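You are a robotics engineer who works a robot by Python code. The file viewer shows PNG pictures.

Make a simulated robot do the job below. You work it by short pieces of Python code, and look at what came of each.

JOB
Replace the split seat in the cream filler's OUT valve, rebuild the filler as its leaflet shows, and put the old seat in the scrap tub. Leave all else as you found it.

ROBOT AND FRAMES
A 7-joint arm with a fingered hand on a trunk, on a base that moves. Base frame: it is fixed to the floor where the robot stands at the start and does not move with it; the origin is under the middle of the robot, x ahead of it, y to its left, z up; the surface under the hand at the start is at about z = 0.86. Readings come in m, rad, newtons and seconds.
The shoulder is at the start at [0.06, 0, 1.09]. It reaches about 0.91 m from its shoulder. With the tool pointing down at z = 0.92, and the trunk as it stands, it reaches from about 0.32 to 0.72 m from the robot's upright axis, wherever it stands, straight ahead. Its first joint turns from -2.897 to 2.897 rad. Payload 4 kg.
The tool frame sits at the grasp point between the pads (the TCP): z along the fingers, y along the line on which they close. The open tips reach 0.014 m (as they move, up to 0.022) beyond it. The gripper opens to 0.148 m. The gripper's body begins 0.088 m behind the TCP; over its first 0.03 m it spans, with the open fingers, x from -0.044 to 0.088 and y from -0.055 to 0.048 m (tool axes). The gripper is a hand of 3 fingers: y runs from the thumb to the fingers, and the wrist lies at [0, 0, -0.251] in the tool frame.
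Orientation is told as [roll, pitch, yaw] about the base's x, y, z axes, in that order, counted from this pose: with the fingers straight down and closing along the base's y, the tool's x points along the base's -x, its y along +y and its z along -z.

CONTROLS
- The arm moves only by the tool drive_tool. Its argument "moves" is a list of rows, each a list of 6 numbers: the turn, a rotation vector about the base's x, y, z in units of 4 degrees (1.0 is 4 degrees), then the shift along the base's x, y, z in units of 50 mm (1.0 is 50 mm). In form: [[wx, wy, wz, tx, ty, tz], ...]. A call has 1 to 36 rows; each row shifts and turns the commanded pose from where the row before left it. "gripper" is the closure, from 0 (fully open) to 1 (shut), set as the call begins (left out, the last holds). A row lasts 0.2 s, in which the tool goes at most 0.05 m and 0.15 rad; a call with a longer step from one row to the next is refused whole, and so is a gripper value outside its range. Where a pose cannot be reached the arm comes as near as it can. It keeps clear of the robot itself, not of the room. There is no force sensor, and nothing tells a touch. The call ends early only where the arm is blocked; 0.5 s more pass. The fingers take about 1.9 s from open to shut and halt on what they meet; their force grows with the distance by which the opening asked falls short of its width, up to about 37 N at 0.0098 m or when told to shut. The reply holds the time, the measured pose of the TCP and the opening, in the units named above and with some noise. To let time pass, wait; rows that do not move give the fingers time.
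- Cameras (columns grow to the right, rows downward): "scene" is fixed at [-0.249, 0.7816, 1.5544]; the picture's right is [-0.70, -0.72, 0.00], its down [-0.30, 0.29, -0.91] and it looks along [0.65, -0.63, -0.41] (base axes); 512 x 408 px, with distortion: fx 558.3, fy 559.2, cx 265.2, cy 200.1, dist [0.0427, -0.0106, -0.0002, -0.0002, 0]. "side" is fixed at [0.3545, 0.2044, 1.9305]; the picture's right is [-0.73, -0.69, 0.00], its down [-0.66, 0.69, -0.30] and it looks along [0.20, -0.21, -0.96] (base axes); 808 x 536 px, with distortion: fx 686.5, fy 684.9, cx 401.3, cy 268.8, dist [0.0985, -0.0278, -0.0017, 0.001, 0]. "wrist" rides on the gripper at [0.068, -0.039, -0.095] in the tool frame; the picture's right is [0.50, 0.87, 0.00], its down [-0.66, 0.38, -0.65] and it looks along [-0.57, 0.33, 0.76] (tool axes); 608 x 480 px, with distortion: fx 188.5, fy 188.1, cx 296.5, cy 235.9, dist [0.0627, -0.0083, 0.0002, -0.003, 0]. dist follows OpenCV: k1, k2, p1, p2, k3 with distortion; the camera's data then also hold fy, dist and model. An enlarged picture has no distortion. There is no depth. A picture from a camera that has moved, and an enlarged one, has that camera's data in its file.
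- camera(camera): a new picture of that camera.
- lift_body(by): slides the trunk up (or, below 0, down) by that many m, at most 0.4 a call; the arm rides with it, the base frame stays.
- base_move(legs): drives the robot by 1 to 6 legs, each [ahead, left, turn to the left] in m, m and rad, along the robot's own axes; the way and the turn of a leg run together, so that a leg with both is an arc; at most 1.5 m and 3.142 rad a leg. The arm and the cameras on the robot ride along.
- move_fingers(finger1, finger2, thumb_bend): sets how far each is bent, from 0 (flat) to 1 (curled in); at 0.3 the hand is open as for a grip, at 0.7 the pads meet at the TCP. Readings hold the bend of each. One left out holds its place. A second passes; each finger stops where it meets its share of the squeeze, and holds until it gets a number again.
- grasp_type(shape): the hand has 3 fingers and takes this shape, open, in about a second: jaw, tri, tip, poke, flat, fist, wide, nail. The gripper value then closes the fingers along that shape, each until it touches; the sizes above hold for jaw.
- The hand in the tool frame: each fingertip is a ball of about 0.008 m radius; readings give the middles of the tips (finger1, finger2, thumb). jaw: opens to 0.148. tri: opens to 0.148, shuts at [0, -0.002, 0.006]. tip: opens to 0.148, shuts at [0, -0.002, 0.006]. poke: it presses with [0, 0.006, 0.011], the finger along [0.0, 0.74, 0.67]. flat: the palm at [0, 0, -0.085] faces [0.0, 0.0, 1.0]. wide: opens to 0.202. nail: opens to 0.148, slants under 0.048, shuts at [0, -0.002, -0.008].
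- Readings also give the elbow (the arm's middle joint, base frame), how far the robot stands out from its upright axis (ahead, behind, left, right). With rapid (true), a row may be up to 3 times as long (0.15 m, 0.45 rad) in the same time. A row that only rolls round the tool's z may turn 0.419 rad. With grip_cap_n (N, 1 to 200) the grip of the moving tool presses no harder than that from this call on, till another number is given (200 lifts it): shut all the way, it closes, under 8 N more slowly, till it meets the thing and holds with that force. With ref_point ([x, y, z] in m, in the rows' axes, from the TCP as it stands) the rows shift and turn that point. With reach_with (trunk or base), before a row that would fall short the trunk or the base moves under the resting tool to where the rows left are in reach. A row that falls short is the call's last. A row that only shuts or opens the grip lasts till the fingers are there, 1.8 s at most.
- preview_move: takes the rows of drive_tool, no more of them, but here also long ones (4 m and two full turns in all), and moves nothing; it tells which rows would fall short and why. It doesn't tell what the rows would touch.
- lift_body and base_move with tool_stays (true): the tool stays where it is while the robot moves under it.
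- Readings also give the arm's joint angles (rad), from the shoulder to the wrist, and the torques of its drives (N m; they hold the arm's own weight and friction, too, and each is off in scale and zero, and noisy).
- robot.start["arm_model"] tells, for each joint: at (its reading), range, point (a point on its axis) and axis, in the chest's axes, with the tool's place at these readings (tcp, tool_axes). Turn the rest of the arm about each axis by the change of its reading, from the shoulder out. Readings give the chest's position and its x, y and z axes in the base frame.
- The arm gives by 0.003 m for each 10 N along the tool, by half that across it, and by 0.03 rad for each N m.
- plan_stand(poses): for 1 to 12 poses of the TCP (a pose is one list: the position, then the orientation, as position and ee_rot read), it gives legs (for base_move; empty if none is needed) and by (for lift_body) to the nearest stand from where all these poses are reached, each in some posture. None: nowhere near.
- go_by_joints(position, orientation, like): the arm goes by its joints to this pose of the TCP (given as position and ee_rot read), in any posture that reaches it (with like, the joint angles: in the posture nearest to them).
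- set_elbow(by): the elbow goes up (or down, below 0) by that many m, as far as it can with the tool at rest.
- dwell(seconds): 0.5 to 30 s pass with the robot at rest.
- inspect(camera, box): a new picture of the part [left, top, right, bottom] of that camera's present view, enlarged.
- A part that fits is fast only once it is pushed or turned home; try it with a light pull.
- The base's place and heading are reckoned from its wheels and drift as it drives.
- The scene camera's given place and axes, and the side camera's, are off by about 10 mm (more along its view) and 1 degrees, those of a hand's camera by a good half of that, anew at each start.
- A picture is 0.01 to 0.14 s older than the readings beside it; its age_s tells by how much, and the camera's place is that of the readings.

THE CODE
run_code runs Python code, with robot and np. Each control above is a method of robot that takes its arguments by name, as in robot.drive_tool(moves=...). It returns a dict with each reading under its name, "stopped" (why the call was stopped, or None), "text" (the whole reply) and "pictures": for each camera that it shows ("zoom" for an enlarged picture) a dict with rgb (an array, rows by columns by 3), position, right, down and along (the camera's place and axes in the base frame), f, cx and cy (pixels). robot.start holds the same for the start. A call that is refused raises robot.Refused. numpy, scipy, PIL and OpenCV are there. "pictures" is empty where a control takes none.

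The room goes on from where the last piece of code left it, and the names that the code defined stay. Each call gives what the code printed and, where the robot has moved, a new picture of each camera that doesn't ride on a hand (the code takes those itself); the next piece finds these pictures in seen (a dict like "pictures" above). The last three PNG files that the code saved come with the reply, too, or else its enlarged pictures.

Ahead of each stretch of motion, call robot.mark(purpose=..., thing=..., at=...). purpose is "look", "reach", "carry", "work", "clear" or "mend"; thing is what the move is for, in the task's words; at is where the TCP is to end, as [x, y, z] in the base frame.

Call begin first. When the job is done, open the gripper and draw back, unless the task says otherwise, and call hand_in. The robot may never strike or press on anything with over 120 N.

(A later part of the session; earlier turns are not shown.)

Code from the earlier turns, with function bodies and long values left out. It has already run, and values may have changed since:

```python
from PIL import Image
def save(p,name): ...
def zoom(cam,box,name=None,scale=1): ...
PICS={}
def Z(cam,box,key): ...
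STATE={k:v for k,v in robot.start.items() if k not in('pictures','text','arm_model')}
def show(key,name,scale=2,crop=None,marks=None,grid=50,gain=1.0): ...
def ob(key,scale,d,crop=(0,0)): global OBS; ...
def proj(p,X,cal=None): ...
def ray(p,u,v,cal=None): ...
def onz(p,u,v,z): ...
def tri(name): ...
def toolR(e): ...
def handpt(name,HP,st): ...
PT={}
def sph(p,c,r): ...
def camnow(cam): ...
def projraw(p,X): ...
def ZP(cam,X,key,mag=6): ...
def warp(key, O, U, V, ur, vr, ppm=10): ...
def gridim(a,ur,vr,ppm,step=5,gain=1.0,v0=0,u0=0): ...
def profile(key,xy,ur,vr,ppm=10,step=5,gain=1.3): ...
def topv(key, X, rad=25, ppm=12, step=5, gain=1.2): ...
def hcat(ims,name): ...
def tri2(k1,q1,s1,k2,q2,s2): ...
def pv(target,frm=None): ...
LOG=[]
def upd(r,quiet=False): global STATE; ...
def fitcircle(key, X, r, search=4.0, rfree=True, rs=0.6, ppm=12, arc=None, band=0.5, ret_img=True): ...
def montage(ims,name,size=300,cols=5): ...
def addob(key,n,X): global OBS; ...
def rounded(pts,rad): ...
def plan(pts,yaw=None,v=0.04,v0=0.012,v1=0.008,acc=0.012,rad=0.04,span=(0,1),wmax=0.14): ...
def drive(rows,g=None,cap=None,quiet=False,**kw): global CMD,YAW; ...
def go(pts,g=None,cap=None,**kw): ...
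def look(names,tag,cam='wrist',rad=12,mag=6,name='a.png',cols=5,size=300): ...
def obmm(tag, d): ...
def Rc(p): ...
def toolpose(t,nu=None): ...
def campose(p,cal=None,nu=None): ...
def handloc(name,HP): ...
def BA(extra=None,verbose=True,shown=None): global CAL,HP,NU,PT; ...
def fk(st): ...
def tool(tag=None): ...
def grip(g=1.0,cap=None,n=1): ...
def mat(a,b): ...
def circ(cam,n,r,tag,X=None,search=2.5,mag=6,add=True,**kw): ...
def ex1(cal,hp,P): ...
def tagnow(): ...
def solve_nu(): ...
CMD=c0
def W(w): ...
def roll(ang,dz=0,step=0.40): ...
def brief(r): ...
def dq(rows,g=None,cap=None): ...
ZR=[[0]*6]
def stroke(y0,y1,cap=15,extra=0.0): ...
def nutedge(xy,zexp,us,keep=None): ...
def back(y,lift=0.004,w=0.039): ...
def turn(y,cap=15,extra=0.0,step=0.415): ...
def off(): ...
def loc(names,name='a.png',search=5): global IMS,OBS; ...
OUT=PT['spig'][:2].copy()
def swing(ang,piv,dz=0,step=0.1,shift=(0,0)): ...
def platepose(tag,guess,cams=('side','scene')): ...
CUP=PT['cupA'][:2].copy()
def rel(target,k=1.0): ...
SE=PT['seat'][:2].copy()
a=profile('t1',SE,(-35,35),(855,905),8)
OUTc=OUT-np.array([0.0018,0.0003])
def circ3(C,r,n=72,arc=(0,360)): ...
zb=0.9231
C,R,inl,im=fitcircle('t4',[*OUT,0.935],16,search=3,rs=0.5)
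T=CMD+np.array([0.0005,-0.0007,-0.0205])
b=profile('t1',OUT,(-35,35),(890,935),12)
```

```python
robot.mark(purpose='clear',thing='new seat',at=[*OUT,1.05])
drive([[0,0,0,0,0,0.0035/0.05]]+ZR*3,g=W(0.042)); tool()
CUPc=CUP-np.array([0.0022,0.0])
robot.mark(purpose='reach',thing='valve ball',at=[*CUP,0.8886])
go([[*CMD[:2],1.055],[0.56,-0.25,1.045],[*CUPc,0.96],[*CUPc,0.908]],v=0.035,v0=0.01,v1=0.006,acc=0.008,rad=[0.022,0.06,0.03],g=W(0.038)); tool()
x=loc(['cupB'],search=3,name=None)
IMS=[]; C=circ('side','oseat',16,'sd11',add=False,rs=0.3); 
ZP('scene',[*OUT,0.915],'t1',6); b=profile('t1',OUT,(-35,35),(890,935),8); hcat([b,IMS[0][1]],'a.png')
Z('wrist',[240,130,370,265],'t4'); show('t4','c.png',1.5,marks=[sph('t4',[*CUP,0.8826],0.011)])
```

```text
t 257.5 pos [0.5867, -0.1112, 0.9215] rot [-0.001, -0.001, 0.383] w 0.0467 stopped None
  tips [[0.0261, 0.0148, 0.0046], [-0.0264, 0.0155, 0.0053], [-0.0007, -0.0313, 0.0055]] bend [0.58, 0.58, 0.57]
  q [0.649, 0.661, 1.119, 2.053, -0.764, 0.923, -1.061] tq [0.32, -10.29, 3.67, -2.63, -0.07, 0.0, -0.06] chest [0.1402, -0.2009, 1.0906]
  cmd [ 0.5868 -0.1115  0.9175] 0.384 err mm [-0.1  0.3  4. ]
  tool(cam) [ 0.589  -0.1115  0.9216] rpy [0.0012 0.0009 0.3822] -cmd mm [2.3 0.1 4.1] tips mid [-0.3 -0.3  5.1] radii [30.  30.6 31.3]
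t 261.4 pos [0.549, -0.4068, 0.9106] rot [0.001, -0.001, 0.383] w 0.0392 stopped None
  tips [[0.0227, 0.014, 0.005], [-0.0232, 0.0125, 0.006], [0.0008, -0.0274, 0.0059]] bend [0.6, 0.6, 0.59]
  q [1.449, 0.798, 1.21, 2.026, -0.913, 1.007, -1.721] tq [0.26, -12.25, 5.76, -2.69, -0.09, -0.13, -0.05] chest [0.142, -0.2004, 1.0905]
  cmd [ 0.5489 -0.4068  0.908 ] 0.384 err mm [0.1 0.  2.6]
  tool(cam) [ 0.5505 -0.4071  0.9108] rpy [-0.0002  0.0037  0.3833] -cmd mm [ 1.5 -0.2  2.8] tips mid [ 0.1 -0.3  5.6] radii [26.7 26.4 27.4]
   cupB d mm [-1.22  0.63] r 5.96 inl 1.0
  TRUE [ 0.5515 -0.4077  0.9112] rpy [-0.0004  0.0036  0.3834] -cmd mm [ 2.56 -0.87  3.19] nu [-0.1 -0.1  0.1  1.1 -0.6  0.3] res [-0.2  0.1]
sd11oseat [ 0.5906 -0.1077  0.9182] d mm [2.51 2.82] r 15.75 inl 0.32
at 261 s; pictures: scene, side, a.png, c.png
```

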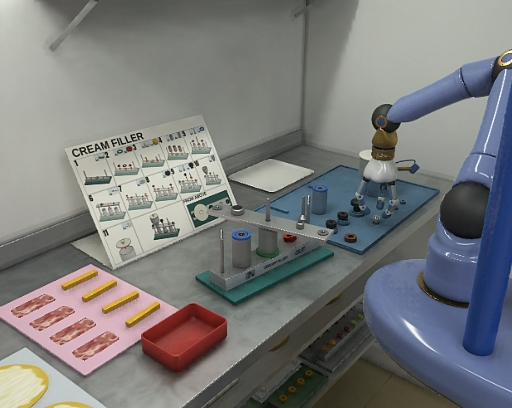

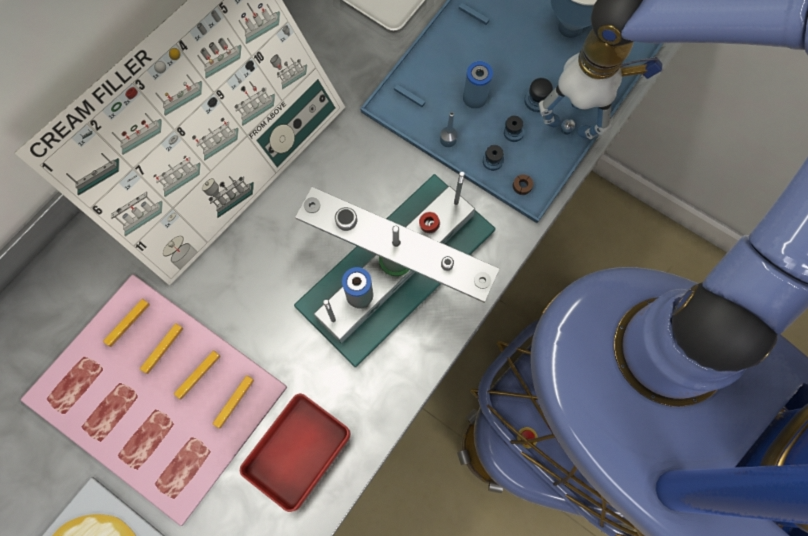

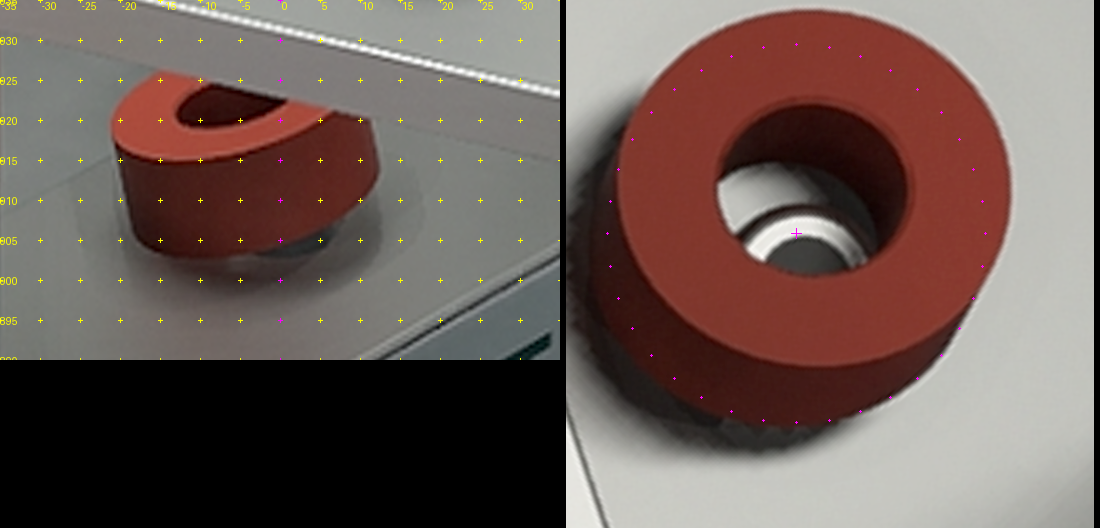

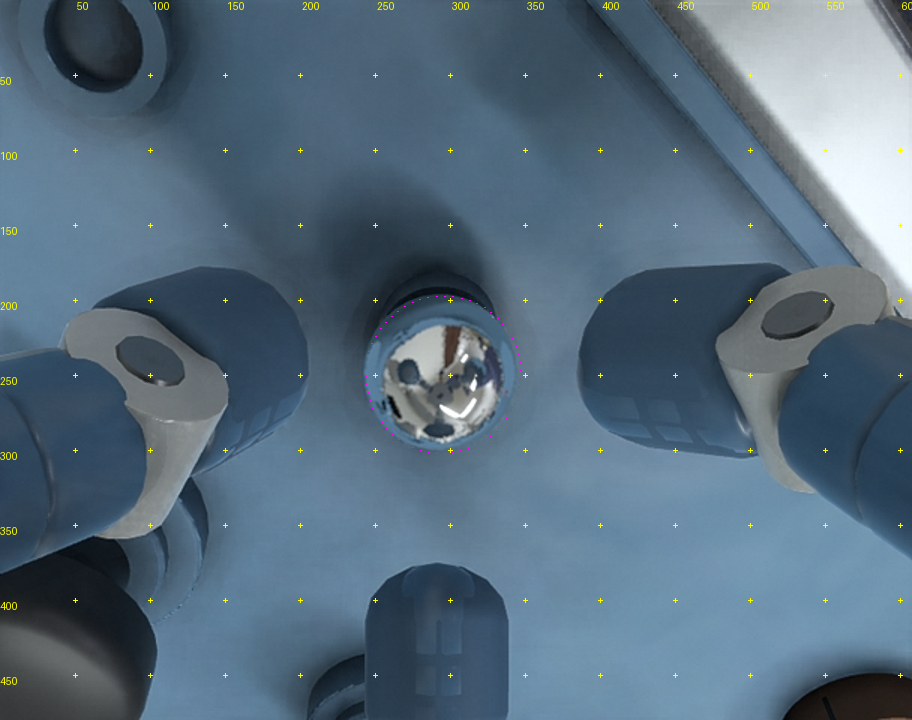

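```python
robot.mark(purpose='mend',thing='new seat (tilted on its nipple)',at=[*OUT,0.923])
OUTc=OUT-np.array([0.0020,0.0003])
go([[*CUPc,0.96],[0.56,-0.25,1.045],[*OUTc,1.06],[*OUTc,0.945]],v=0.035,rad=[0.03,0.06,0.022],g=W(0.054)); tool()
x=loc(['studOUT'],search=4,name='b.png')
Z('wrist',[240,130,370,265],'t4'); show('t4','c.png',1.5,marks=[proj('t4',circ3([*OUT,0.9182],0.016))])
```

```text
t 265.0 pos [0.5858, -0.1099, 0.9458] rot [0.001, 0.0, 0.383] w 0.0549 stopped None
  tips [[0.0299, 0.0171, 0.0057], [-0.0302, 0.0166, 0.0058], [-0.0001, -0.0353, 0.0067]] bend [0.55, 0.56, 0.55]
  q [0.689, 0.616, 1.171, 2.03, -0.698, 0.974, -1.108] tq [0.52, -11.11, 4.32, -3.33, -0.14, -0.09, -0.03] chest [0.1421, -0.2002, 1.0907]
  cmd [ 0.5861 -0.1108  0.945 ] 0.384 err mm [-0.3  0.9  0.8]
  tool(cam) [ 0.5875 -0.1096  0.9474] rpy [0.0014 0.0043 0.3821] -cmd mm [1.5 1.3 2.4] tips mid [-0.1 -0.5  6.1] radii [34.4 34.5 35.3]
   studOUT d mm [-1.49  0.38] r 2.9 inl 0.77
  TRUE [ 0.5881 -0.1101  0.948 ] rpy [0.0014 0.0044 0.3822] -cmd mm [2.06 0.78 3.05] nu [-0.   0.1  0.1  0.6 -0.5  0.7] res [-0.1  0.1]
at 265 s; pictures: scene, side, b.png, c.png
```

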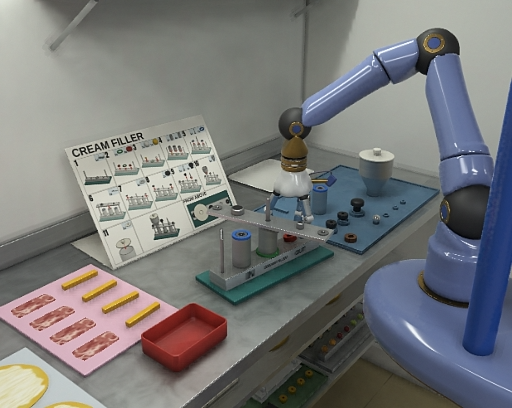

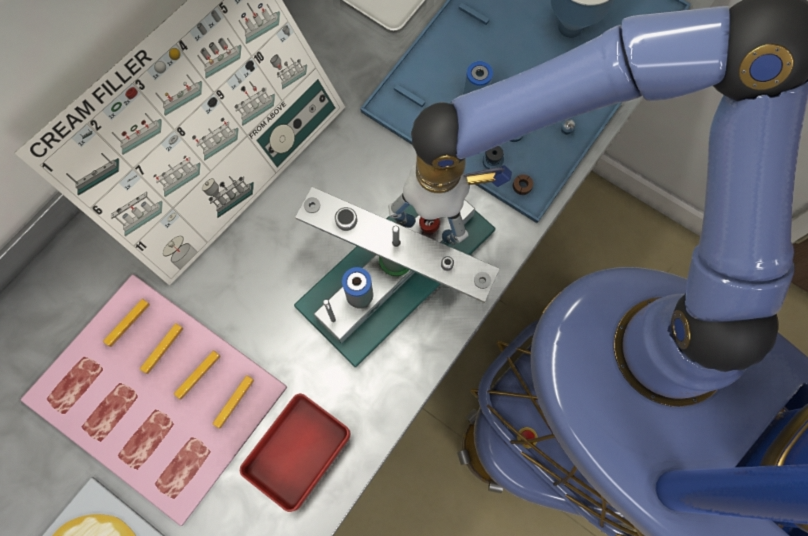

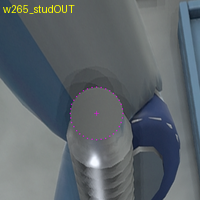

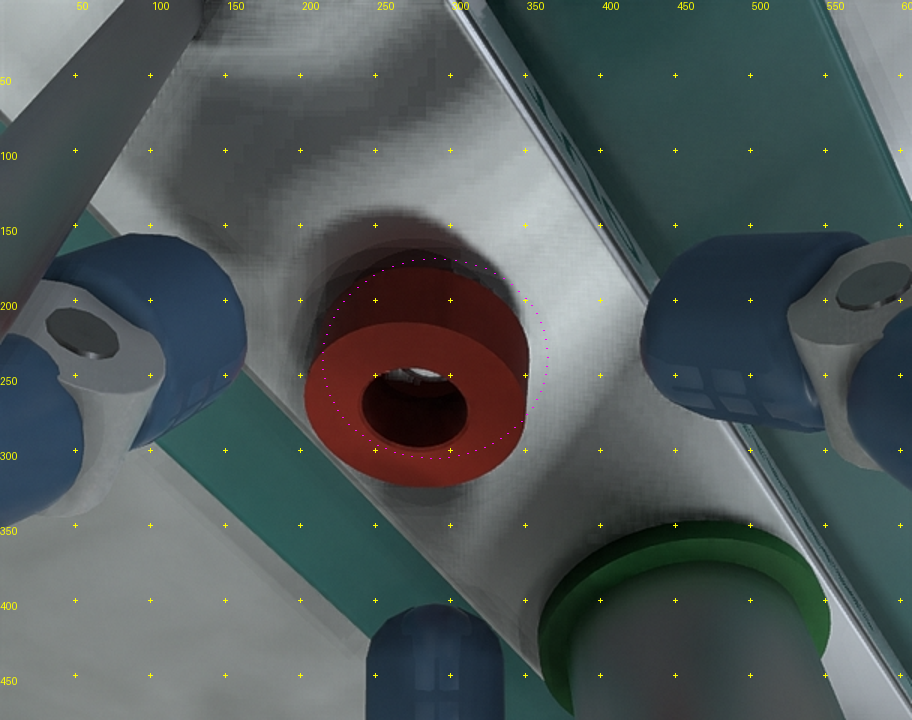

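```python
T=rel([OUT[0]-0.0003,OUT[1],0.9232])
go([T],v=0.01,v0=0.008,v1=0.004,acc=0.003); tool()
grip(W(0.032),6,n=3); tool()
ZP('scene',[*OUT,0.915],'t1',6); b=profile('t1',OUT,(-35,35),(890,935),12); hcat([b],'a.png')
Z('wrist',[240,160,370,265],'t2'); show('t2','b.png',1.2)
```

```text
t 266.2 pos [0.5861, -0.1104, 0.9231] rot [-0.001, -0.001, 0.383] w 0.0549 stopped None
  tips [[0.0299, 0.0171, 0.0057], [-0.0302, 0.0166, 0.0058], [-0.0001, -0.0353, 0.0067]] bend [0.55, 0.56, 0.55]
  q [0.648, 0.649, 1.112, 2.054, -0.75, 0.918, -1.072] tq [0.57, -11.42, 4.25, -3.27, -0.12, -0.08, -0.08] chest [0.142, -0.2002, 1.0907]
  cmd [ 0.5857 -0.1113  0.9202] 0.384 err mm [0.4 0.9 2.9]
  tool(cam) [ 0.5866 -0.1102  0.9223] rpy [0.0018 0.0013 0.3813] -cmd mm [0.9 1.1 2.1] tips mid [-0.1 -0.5  6.1] radii [34.4 34.5 35.3]
t 268.3 pos [0.5859, -0.1107, 0.9226] rot [-0.001, -0.001, 0.383] w 0.0317 stopped None
  tips [[0.0175, 0.0114, 0.0051], [-0.0188, 0.0109, 0.0046], [0.0004, -0.0224, 0.0054]] bend [0.63, 0.63, 0.62]
  q [0.649, 0.649, 1.112, 2.056, -0.75, 0.916, -1.072] tq [0.0, -11.04, 4.23, -3.58, -0.04, -0.06, -0.06] chest [0.142, -0.2003, 1.0907]
  cmd [ 0.5857 -0.1113  0.9202] 0.384 err mm [0.2 0.6 2.4]
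  tool(cam) [ 0.5865 -0.1104  0.9218] rpy [0.0018 0.0009 0.3812] -cmd mm [0.8 0.9 1.7] tips mid [-0.3 -0.   5. ] radii [20.9 21.7 22.4]
at 268 s; pictures: scene, side, a.png, b.png
```

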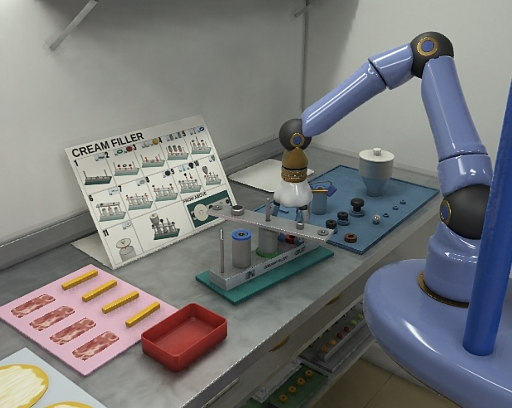

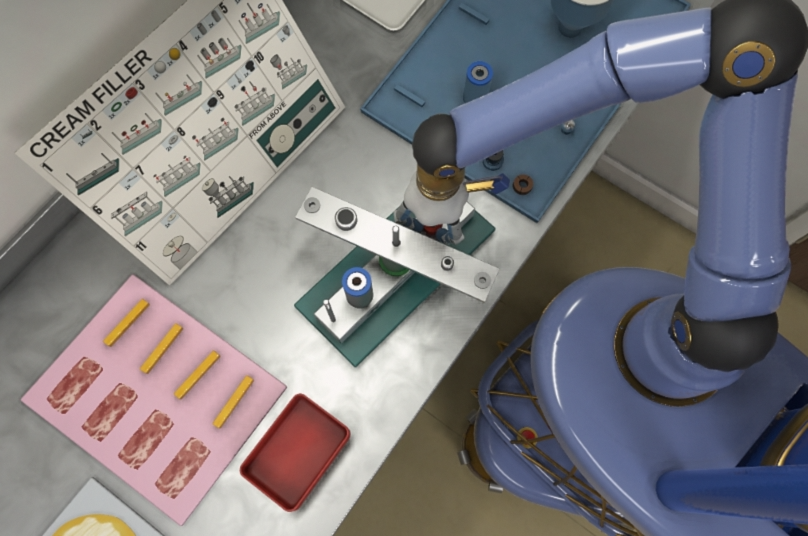

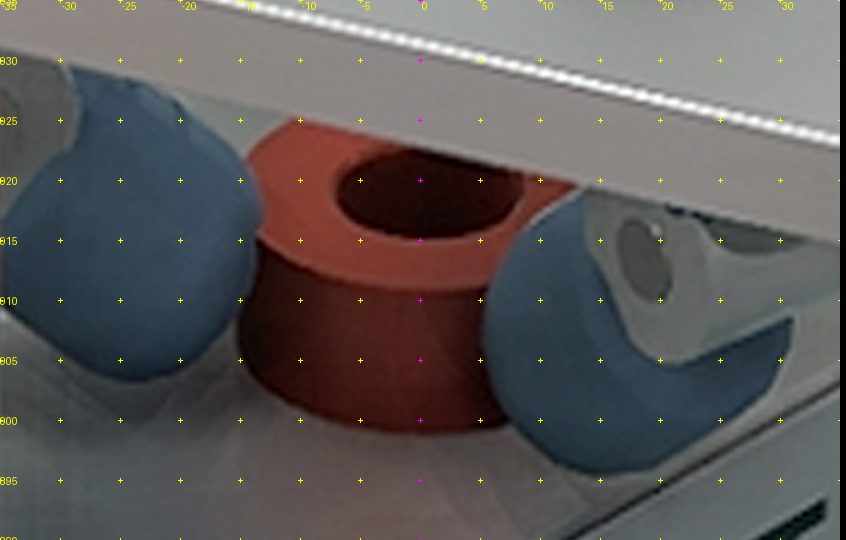

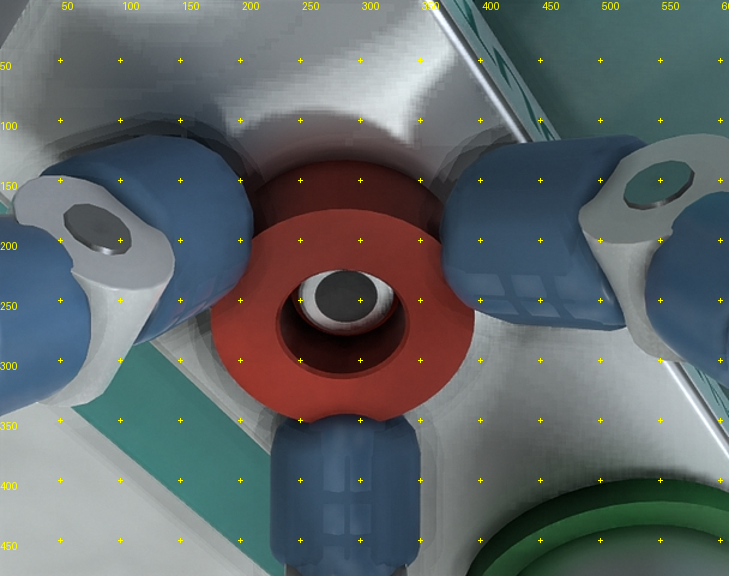

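```python
robot.mark(purpose='clear',thing='new seat',at=[*OUT,1.0])
grip(W(0.052),20,n=3); tool()
go([[*CMD[:2],0.965]],v=0.02,v0=0.008,v1=0.02); 
ZP('scene',[*OUT,0.915],'t1',6); a=profile('t1',OUT,(-35,35),(890,935),8)
x=loc(['oseat','studOUT'],search=3,name='b.png')
hcat([a],'a.png')
```

```text
t 270.0 pos [0.5859, -0.1106, 0.9226] rot [-0.001, -0.001, 0.383] w 0.0509 stopped None
  tips [[0.0285, 0.0172, 0.006], [-0.0294, 0.017, 0.0059], [-0.0003, -0.0333, 0.0054]] bend [0.56, 0.56, 0.56]
  q [0.649, 0.649, 1.112, 2.056, -0.75, 0.916, -1.072] tq [0.07, -10.82, 4.31, -3.21, -0.04, -0.01, -0.05] chest [0.142, -0.2003, 1.0907]
  cmd [ 0.5857 -0.1113  0.9202] 0.384 err mm [0.2 0.7 2.4]
  tool(cam) [ 0.5864 -0.1104  0.9219] rpy [0.0018 0.0009 0.3812] -cmd mm [0.7 0.9 1.8] tips mid [-0.4  0.3  5.8] radii [33.3 34.  33.3]
t 271.1 pos [0.5855, -0.1098, 0.9673] rot [-0.001, -0.003, 0.381] w 0.0509 stopped None
  tips [[0.0285, 0.0172, 0.006], [-0.0294, 0.017, 0.0059], [-0.0003, -0.0333, 0.0054]] bend [0.56, 0.56, 0.56]
  q [0.731, 0.59, 1.229, 2.014, -0.665, 1.018, -1.131] tq [-0.49, -9.57, 4.0, -4.02, -0.1, 0.06, -0.02] chest [0.1405, -0.2012, 1.0908]
  cmd [ 0.5857 -0.1113  0.965 ] 0.384 err mm [-0.2  1.5  2.3]
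   oseat d mm [-1.46 -0.62] r 15.79 inl 0.94
   studOUT d mm [-2.16  0.28] r 2.87 inl 0.83
  TRUE [ 0.5868 -0.1105  0.9687] rpy [0.0015 0.0015 0.3832] -cmd mm [1.09 0.79 3.74] nu [ 0.9 -0.1  0.   0.9 -0.3  1.6] res [ 0.4  0.9 -0.4 -0.4]
at 271 s; pictures: scene, side, b.png, a.png
```

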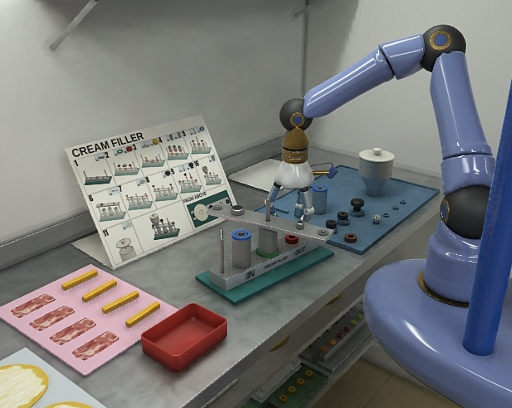

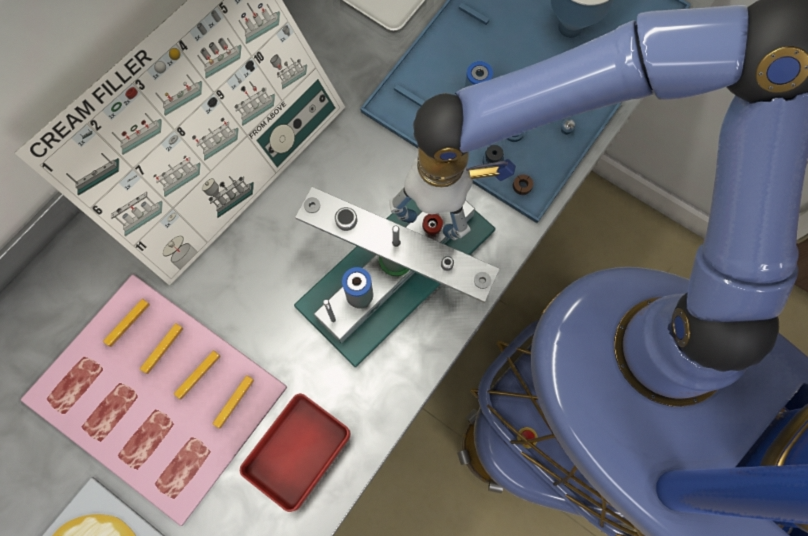

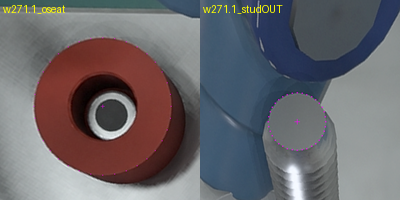

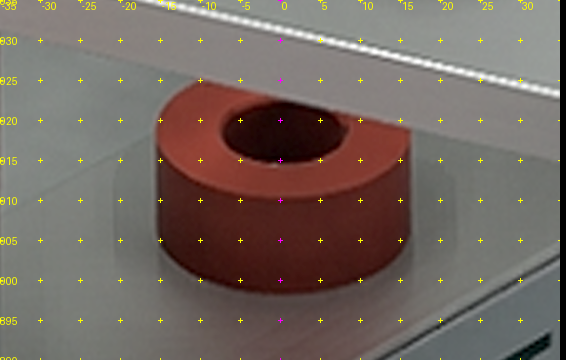

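```python
CUPc=np.array([0.5488,-0.4062])
robot.mark(purpose='reach',thing='valve ball',at=[*CUP,0.8886])
go([[*CMD[:2],1.055],[0.56,-0.25,1.045],[*CUPc,0.96],[*CUPc,0.8858]],v=0.035,v0=0.02,v1=0.004,acc=0.008,rad=[0.022,0.06,0.03],g=W(0.040)); tool()
Z('wrist',[240,160,370,265],'t2'); show('t2','b.png',1.2)
ZP('scene',[*CUP,0.88],'t1',6); a=profile('t1',CUP,(-45,45),(855,910),8); hcat([a],'a.png')
```

```text
t 274.8 pos [0.5473, -0.4055, 0.8875] rot [0.001, -0.001, 0.383] w 0.0402 stopped None
  tips [[0.0233, 0.0151, 0.0062], [-0.0242, 0.0144, 0.0063], [-0.0003, -0.0283, 0.0058]] bend [0.59, 0.59, 0.59]
  q [1.405, 0.812, 1.138, 2.044, -0.944, 0.946, -1.702] tq [0.14, -12.39, 5.14, -2.52, -0.14, -0.13, -0.02] chest [0.1419, -0.2007, 1.0893]
  cmd [ 0.5488 -0.4062  0.8858] 0.384 err mm [-1.5  0.7  1.7]
  tool(cam) [ 0.5497 -0.4059  0.8893] rpy [0.0023 0.0022 0.385 ] -cmd mm [0.9 0.3 3.5] tips mid [-0.4  0.4  6.1] radii [27.8 28.2 28.3]
at 275 s; pictures: scene, side, b.png, a.png
```

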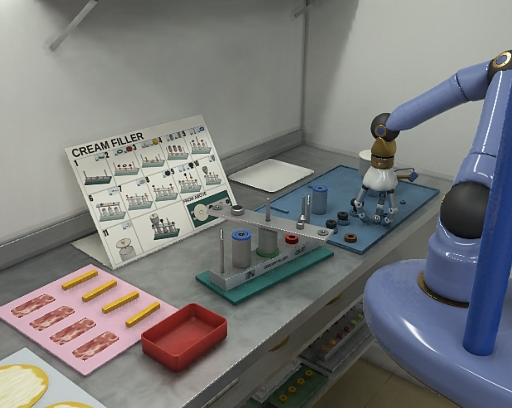

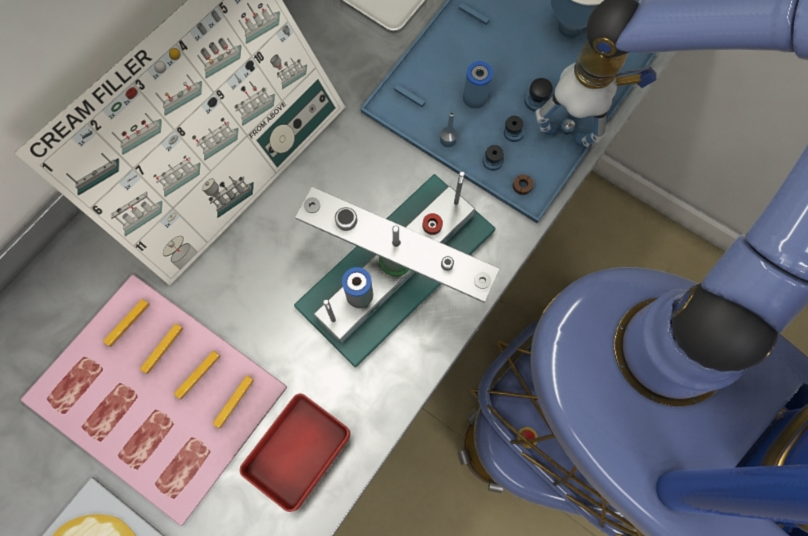

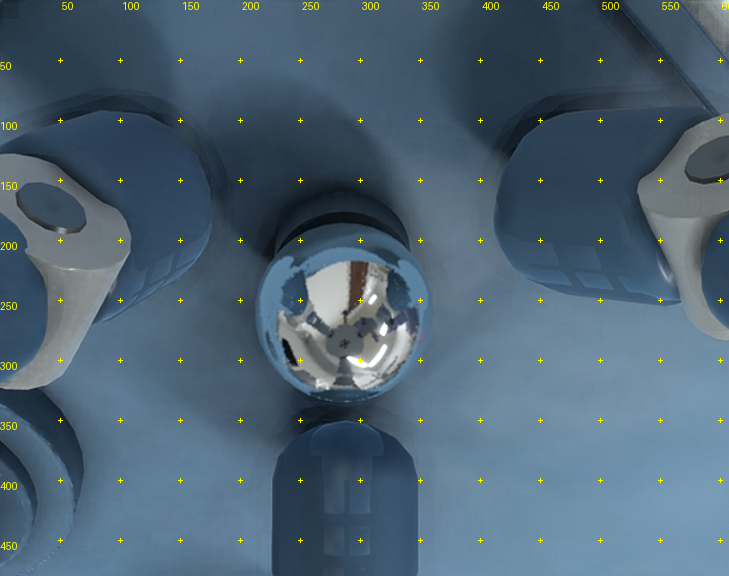

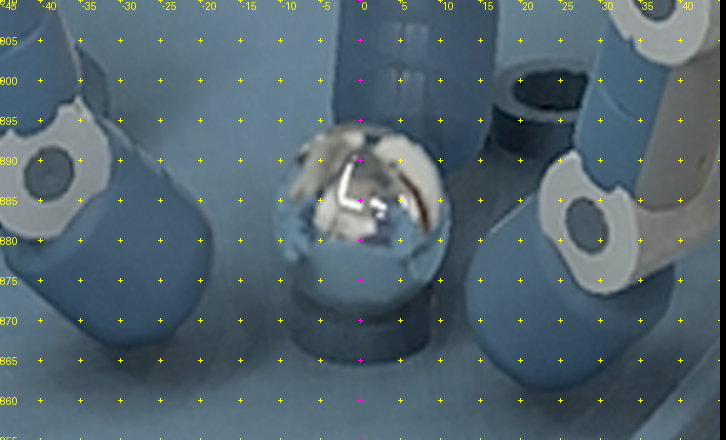

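```python
robot.mark(purpose='reach',thing='valve ball',at=[0.550,-0.406,0.889])
r=grip(1.0,10,n=3)
tool()
ZP('wrist',[0.5511,-0.4068,0.8815],'b1',3)
show('b1','a.png',1.5)
```

```text
t 276.7 pos [0.5473, -0.4055, 0.8878] rot [-0.001, -0.001, 0.383] w 0.0173 stopped None
  tips [[0.0135, 0.0078, 0.005], [-0.0146, 0.0096, 0.0061], [0.0004, -0.0154, 0.0059]] bend [0.66, 0.65, 0.66]
  q [1.407, 0.81, 1.138, 2.044, -0.944, 0.946, -1.702] tq [-0.06, -12.1, 4.87, -2.65, 0.01, -0.03, -0.09] chest [0.1419, -0.2007, 1.0893]
  cmd [ 0.5488 -0.4062  0.8858] 0.384 err mm [-1.5  0.7  2. ]
  tool(cam) [ 0.5496 -0.406   0.8896] rpy [0.0017 0.0019 0.3847] -cmd mm [0.8 0.2 3.8] tips mid [-0.2  0.7  5.7] radii [15.6 17.5 15.4]
at 277 s; pictures: scene, side, a.png
```

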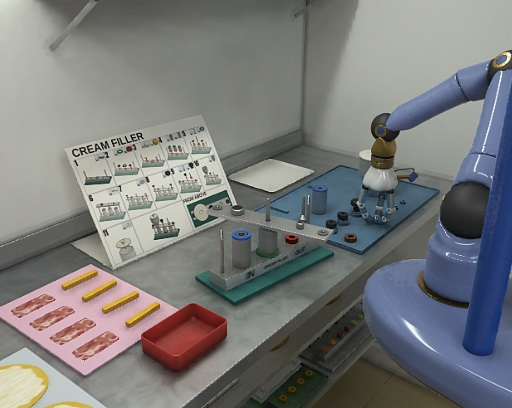

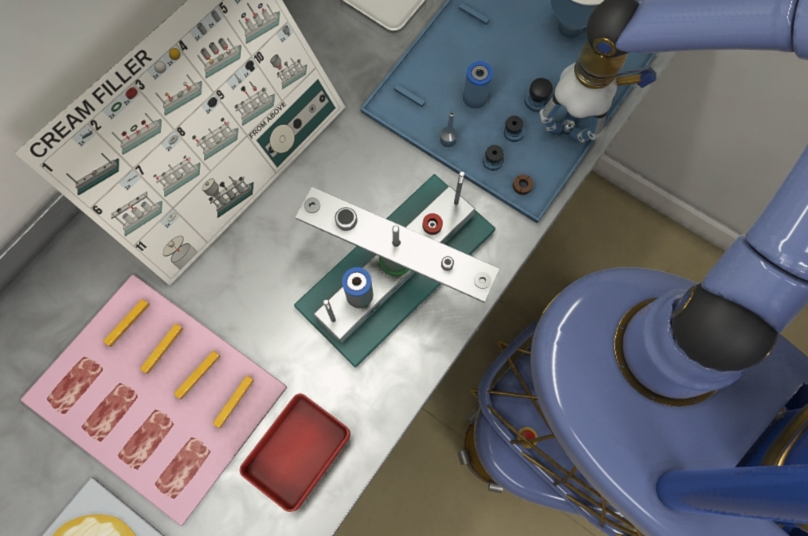

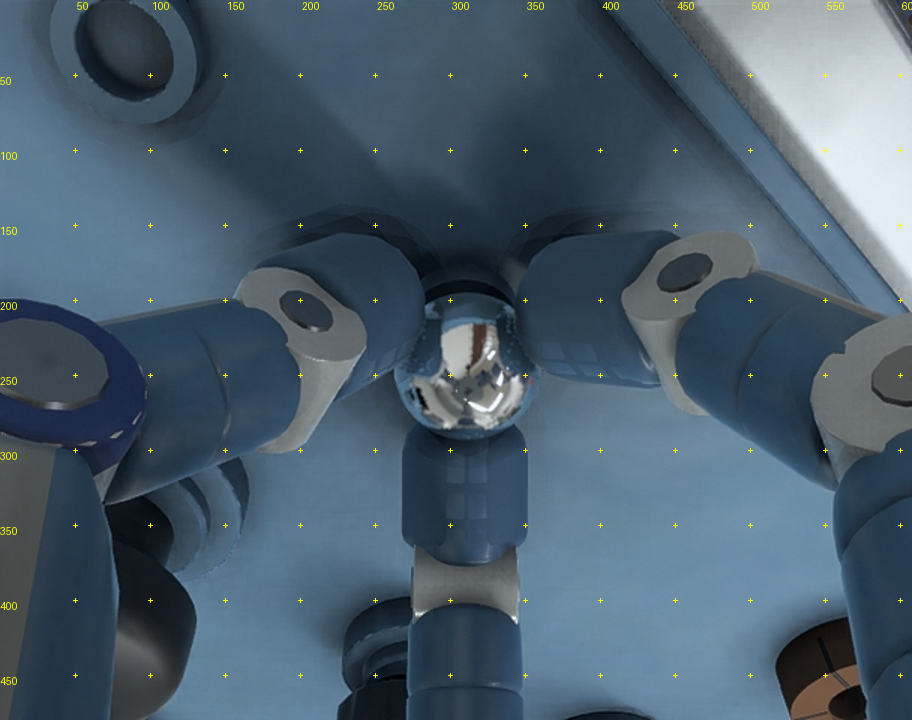

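```python
for s in LOG[-45:]:
    print(s['time_s'],s['position'],s['gripper_width'],s['bend'],np.round(np.hypot(np.array(s['fingertips'])[:,0],np.array(s['fingertips'])[:,1])*1000,1))
R,x=toolpose(STATE['time_s'])
c=np.array([0.5511,-0.4068,0.8826])
show('b1','a.png',3,crop=(220,150,400,330),marks=[sph('b1',c,0.011),sph('b1',x+[0,0,-0.006],0.011)])
```

```text
189.3 [0.5989, -0.0314, 0.9871] 0.0568 [0.69, 0.68, 0.5] [20.7 21.5 44.6]
189.9 [0.6, -0.0311, 0.9877] 0.0616 [0.58, 0.58, 0.51] [31.7 32.1 44.6]
190.4 [0.5999, -0.0311, 0.9873] 0.0591 [0.63, 0.62, 0.51] [25.8 26.6 44.6]
191.9 [0.6002, -0.0312, 0.9873] 0.0886 [0.46, 0.46, 0.46] [51.8 51.7 52.3]
193.0 [0.5989, -0.0312, 0.9871] 0.059 [0.52, 0.52, 0.53] [41.9 41.3 42.8]
193.5 [0.5989, -0.0312, 0.9872] 0.0589 [0.52, 0.52, 0.53] [41.9 41.5 42.8]
194.8 [0.5985, -0.0314, 1.0003] 0.0562 [0.52, 0.52, 0.54] [40.8 40.9 40.7]
196.2 [0.5988, -0.0311, 1.019] 0.0562 [0.52, 0.52, 0.54] [40.8 41.7 40.7]
197.2 [0.5984, -0.0311, 1.0321] 0.0562 [0.52, 0.52, 0.54] [40.8 41.7 39.8]
202.1 [0.59, -0.0386, 0.9896] 0.0562 [0.52, 0.52, 0.54] [41.6 41.7 39.8]
202.8 [0.5908, -0.0384, 0.9891] 0.064 [0.52, 0.51, 0.53] [41.8 43.3 43. ]
204.2 [0.5914, -0.0389, 1.033] 0.089 [0.46, 0.46, 0.46] [53.  52.  51.8]
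207.3 [0.5863, -0.1095, 1.0285] 0.0539 [0.56, 0.56, 0.56] [34.3 34.7 34.9]
208.7 [0.586, -0.111, 0.9659] 0.0539 [0.56, 0.56, 0.56] [34.3 34.7 34.9]
210.2 [0.5859, -0.1113, 0.9656] 0.0367 [0.61, 0.61, 0.6] [25.2 26.9 25.4]
212.0 [0.5879, -0.1104, 1.0149] 0.0367 [0.61, 0.61, 0.6] [25.2 25.8 25.4]
216.6 [0.7017, -0.3477, 0.9257] 0.036 [0.61, 0.61, 0.6] [24.3 25.8 24.1]
218.0 [0.7017, -0.3478, 0.9255] 0.0533 [0.56, 0.55, 0.56] [33.8 34.4 35. ]
221.4 [0.587, -0.1099, 0.9672] 0.0533 [0.56, 0.55, 0.56] [33.8 34.4 35. ]
222.7 [0.5877, -0.1114, 0.9318] 0.036 [0.61, 0.61, 0.6] [25.4 24.7 25.3]
224.2 [0.5875, -0.1115, 0.9319] 0.019 [0.65, 0.66, 0.65] [17.7 16.4 15. ]
225.3 [0.5853, -0.1094, 0.9467] 0.0189 [0.65, 0.66, 0.65] [17.7 16.4 15. ]
229.6 [0.5515, -0.4082, 0.9058] 0.0182 [0.65, 0.66, 0.66] [17.7 16.4 14.9]
231.0 [0.5513, -0.4066, 0.8884] 0.0182 [0.65, 0.66, 0.66] [18.5 16.4 14.9]
232.8 [0.5511, -0.4058, 0.8875] 0.048 [0.57, 0.58, 0.57] [31.6 32.1 31.5]
236.5 [0.5879, -0.1107, 0.9468] 0.048 [0.58, 0.58, 0.57] [31.6 32.1 31.5]
237.6 [0.5864, -0.1107, 0.9206] 0.048 [0.58, 0.58, 0.57] [31.6 32.1 31.5]
239.4 [0.5863, -0.1106, 0.9209] 0.0286 [0.64, 0.63, 0.62] [19.8 22.3 20.9]
240.8 [0.5846, -0.1111, 0.9444] 0.0287 [0.64, 0.63, 0.62] [19.8 22.3 20.9]
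244.4 [0.5344, -0.279, 0.8833] 0.0281 [0.64, 0.63, 0.63] [20.1 22.6 18.8]
245.8 [0.5345, -0.2789, 0.8835] 0.0466 [0.58, 0.58, 0.57] [31.1 30.1 30.8]
247.8 [0.5411, -0.3487, 0.9043] 0.0466 [0.58, 0.58, 0.57] [31.1 30.1 30.8]
249.2 [0.5403, -0.3481, 0.8846] 0.0409 [0.59, 0.59, 0.59] [28.3 28.6 28.9]
250.8 [0.5402, -0.3482, 0.8846] 0.0268 [0.63, 0.63, 0.63] [20.4 21.3 19.4]
254.9 [0.586, -0.1102, 0.9365] 0.0269 [0.64, 0.63, 0.63] [21.3 20.8 19.4]
256.2 [0.587, -0.1117, 0.9211] 0.0275 [0.64, 0.64, 0.63] [21.3 21.1 19.4]
257.5 [0.5867, -0.1112, 0.9215] 0.0467 [0.58, 0.58, 0.57] [30.  30.6 31.3]
261.4 [0.549, -0.4068, 0.9106] 0.0392 [0.6, 0.6, 0.59] [26.7 26.4 27.4]
265.0 [0.5858, -0.1099, 0.9458] 0.0549 [0.55, 0.56, 0.55] [34.4 34.5 35.3]
266.2 [0.5861, -0.1104, 0.9231] 0.0549 [0.55, 0.56, 0.55] [34.4 34.5 35.3]
268.3 [0.5859, -0.1107, 0.9226] 0.0317 [0.63, 0.63, 0.62] [20.9 21.7 22.4]
270.0 [0.5859, -0.1106, 0.9226] 0.0509 [0.56, 0.56, 0.56] [33.3 34.  33.3]
271.1 [0.5855, -0.1098, 0.9673] 0.0509 [0.56, 0.56, 0.56] [33.3 34.  33.3]
274.8 [0.5473, -0.4055, 0.8875] 0.0402 [0.59, 0.59, 0.59] [27.8 28.2 28.3]
276.7 [0.5473, -0.4055, 0.8878] 0.0173 [0.66, 0.65, 0.66] [15.6 17.5 15.4]
at 277 s; pictures: a.png
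```

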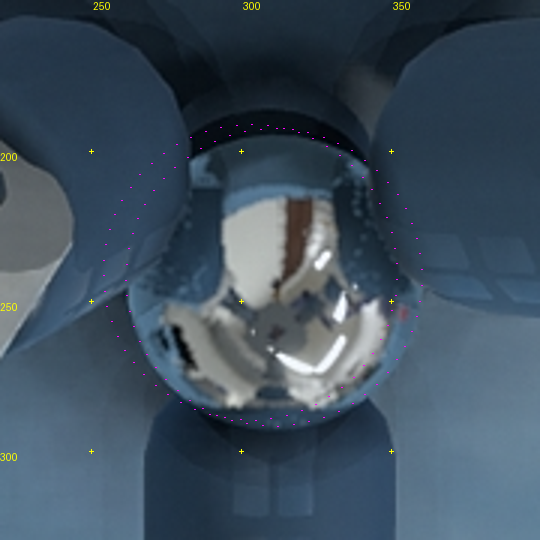

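```python
robot.mark(purpose='carry',thing='valve ball',at=[0.588,-0.1105,0.932])
r=go([[0.5488,-0.4062,0.95],[0.565,-0.27,1.055],[0.5868,-0.111,1.055],[0.5868,-0.111,0.945]],rad=0.04,v0=0.008,v1=0.006)
tool()
x=loc(['studOUT','cupA'] if False else ['studOUT'],name=None)
ZP('wrist',[0.5881,-0.1105,0.925],'b2',3)
R,x=toolpose(STATE['time_s'])
show('b2','a.png',1.5,marks=[proj('b2',circ3([0.5881,-0.1105,0.9182],0.016)),sph('b2',x+[0,0,-0.007],0.011)])
ZP('scene',[0.5881,-0.1105,0.925],'b2s',6); ZP('side',[0.5881,-0.1105,0.925],'b2d',6)
hcat([profile('b2s',OUT[:2],(-35,35),(895,965),8),Image.fromarray(PICS['b2d']['rgb'])],'b.png')
```

```text
t 280.3 pos [0.5877, -0.1098, 0.9471] rot [-0.001, -0.001, 0.383] w 0.0176 stopped None
  tips [[0.0135, 0.0078, 0.005], [-0.0152, 0.0076, 0.0061], [0.0004, -0.0154, 0.0059]] bend [0.66, 0.65, 0.66]
  q [0.686, 0.613, 1.166, 2.03, -0.695, 0.97, -1.114] tq [0.07, -10.76, 4.3, -3.55, -0.12, -0.09, -0.02] chest [0.1419, -0.2005, 1.0894]
  cmd [ 0.5868 -0.111   0.945 ] 0.384 err mm [0.9 1.2 2.1]
  tool(cam) [ 0.5877 -0.1107  0.948 ] rpy [0.0008 0.0027 0.384 ] -cmd mm [0.9 0.3 3. ] tips mid [-0.4  0.   5.7] radii [15.6 17.  15.4]
   studOUT d mm [-0.37 -0.3 ] r 2.96 inl 0.8
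  TRUE [ 0.5878 -0.1104  0.9482] rpy [0.0008 0.0027 0.384 ] -cmd mm [0.99 0.57 3.24] nu [-0.1  0.   0.   0.1  0.3  0.2] res [0.  0.1]
at 280 s; pictures: scene, side, a.png, b.png
```

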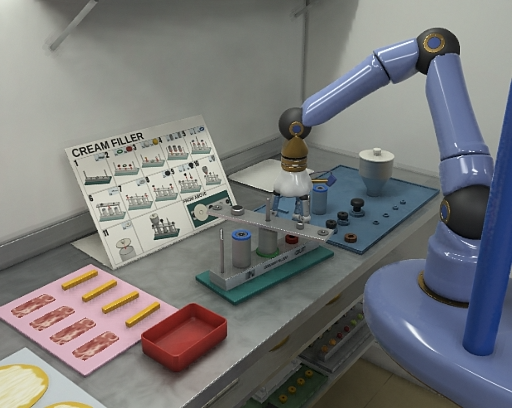

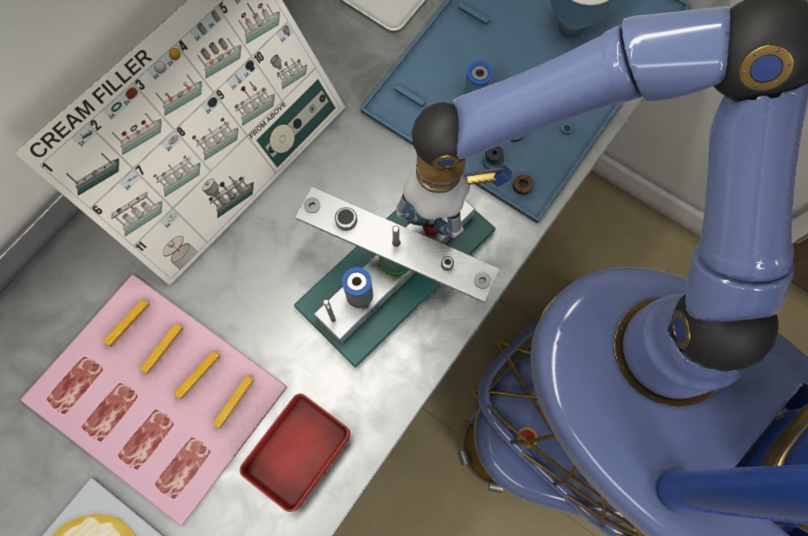

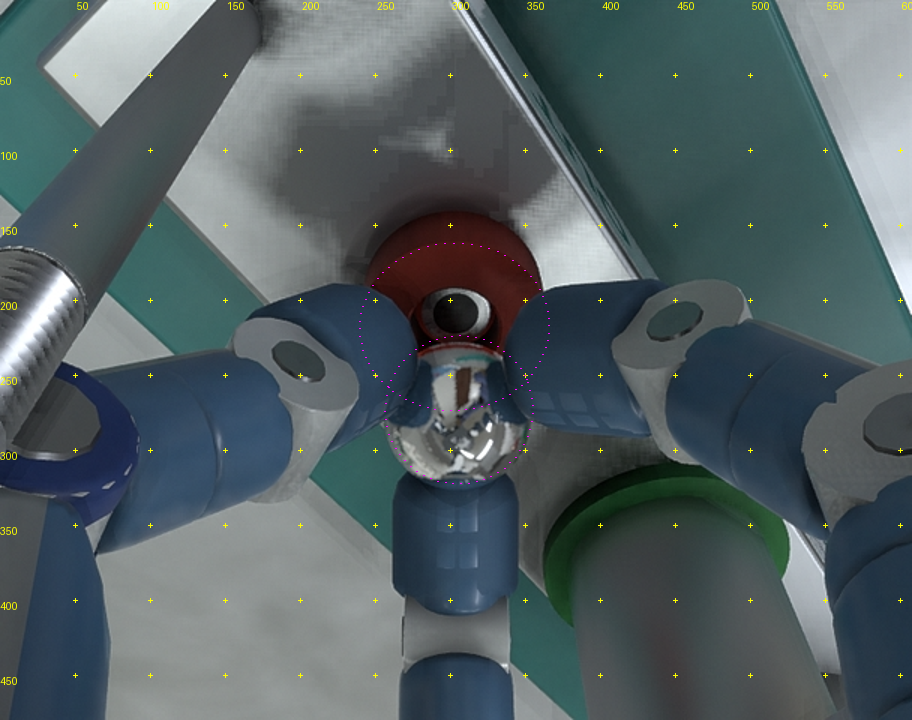

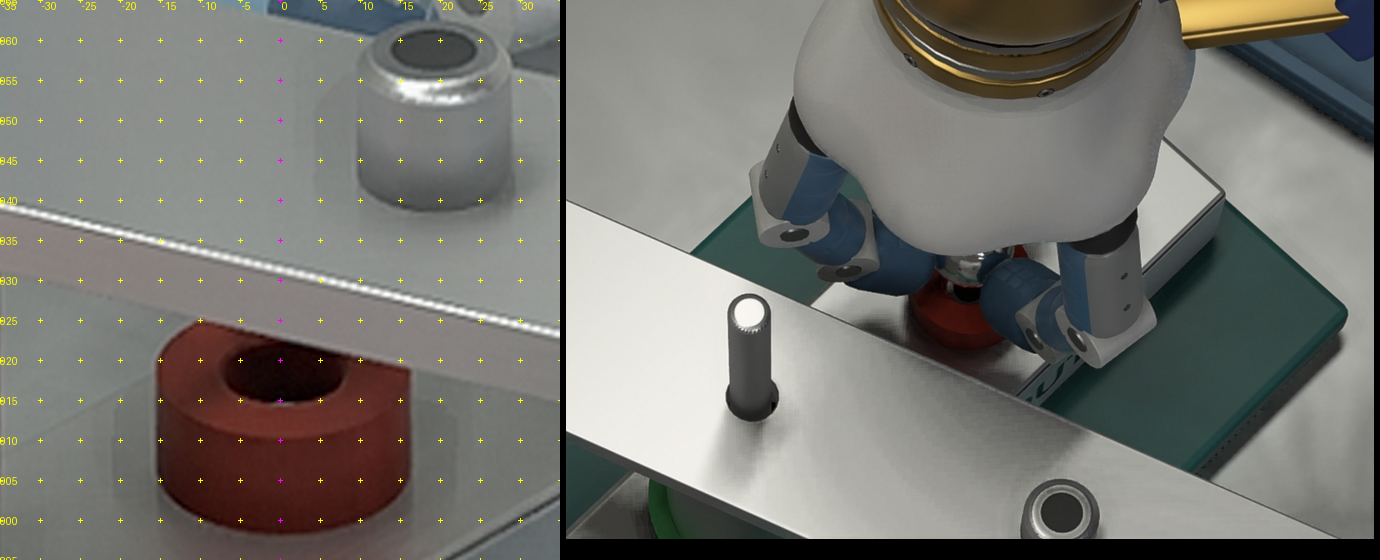

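```python
r=go([[0.587,-0.111,0.9296]],v=0.006,v0=0.005,v1=0.002,acc=0.002)
tool()
robot.mark(purpose='clear',thing='valve ball',at=[0.588,-0.1105,0.933])
r=grip(W(0.054),n=3)
tool()
ZP('wrist',[0.5881,-0.1105,0.925],'b2',3)
show('b2','a.png',1.5,marks=[proj('b2',circ3([0.5881,-0.1105,0.9182],0.016)),sph('b2',np.array([0.5881,-0.1105,0.926]),0.011)])
```

```text
t 281.3 pos [0.5869, -0.1101, 0.931] rot [0.001, -0.001, 0.383] w 0.0178 stopped None
  tips [[0.0135, 0.0078, 0.005], [-0.0152, 0.0076, 0.0061], [0.0004, -0.0154, 0.0059]] bend [0.66, 0.65, 0.65]
  q [0.663, 0.634, 1.131, 2.044, -0.726, 0.937, -1.093] tq [0.22, -10.61, 3.7, -3.09, -0.16, 0.11, -0.1] chest [0.1418, -0.2006, 1.0895]
  cmd [ 0.587  -0.111   0.9296] 0.384 err mm [-0.1  0.9  1.4]
  tool(cam) [ 0.5875 -0.1109  0.9323] rpy [0.0013 0.0005 0.382 ] -cmd mm [0.5 0.1 2.7] tips mid [-0.4  0.   5.7] radii [15.6 17.  15.4]
t 283.1 pos [0.5868, -0.1103, 0.9305] rot [-0.001, -0.001, 0.383] w 0.0546 stopped None
  tips [[0.0304, 0.0176, 0.0055], [-0.0307, 0.0175, 0.0056], [0.0008, -0.0352, 0.0059]] bend [0.56, 0.55, 0.55]
  q [0.663, 0.634, 1.129, 2.044, -0.726, 0.937, -1.093] tq [-0.04, -10.71, 4.18, -3.77, -0.04, -0.05, -0.05] chest [0.1419, -0.2006, 1.0894]
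  cmd [ 0.587  -0.111   0.9296] 0.384 err mm [-0.2  0.7  0.9]
  tool(cam) [ 0.5873 -0.1111  0.9318] rpy [0.0006 0.001  0.3822] -cmd mm [ 0.3 -0.1  2.2] tips mid [ 0.2 -0.   5.7] radii [35.1 35.3 35.2]
at 283 s; pictures: scene, side, a.png
```

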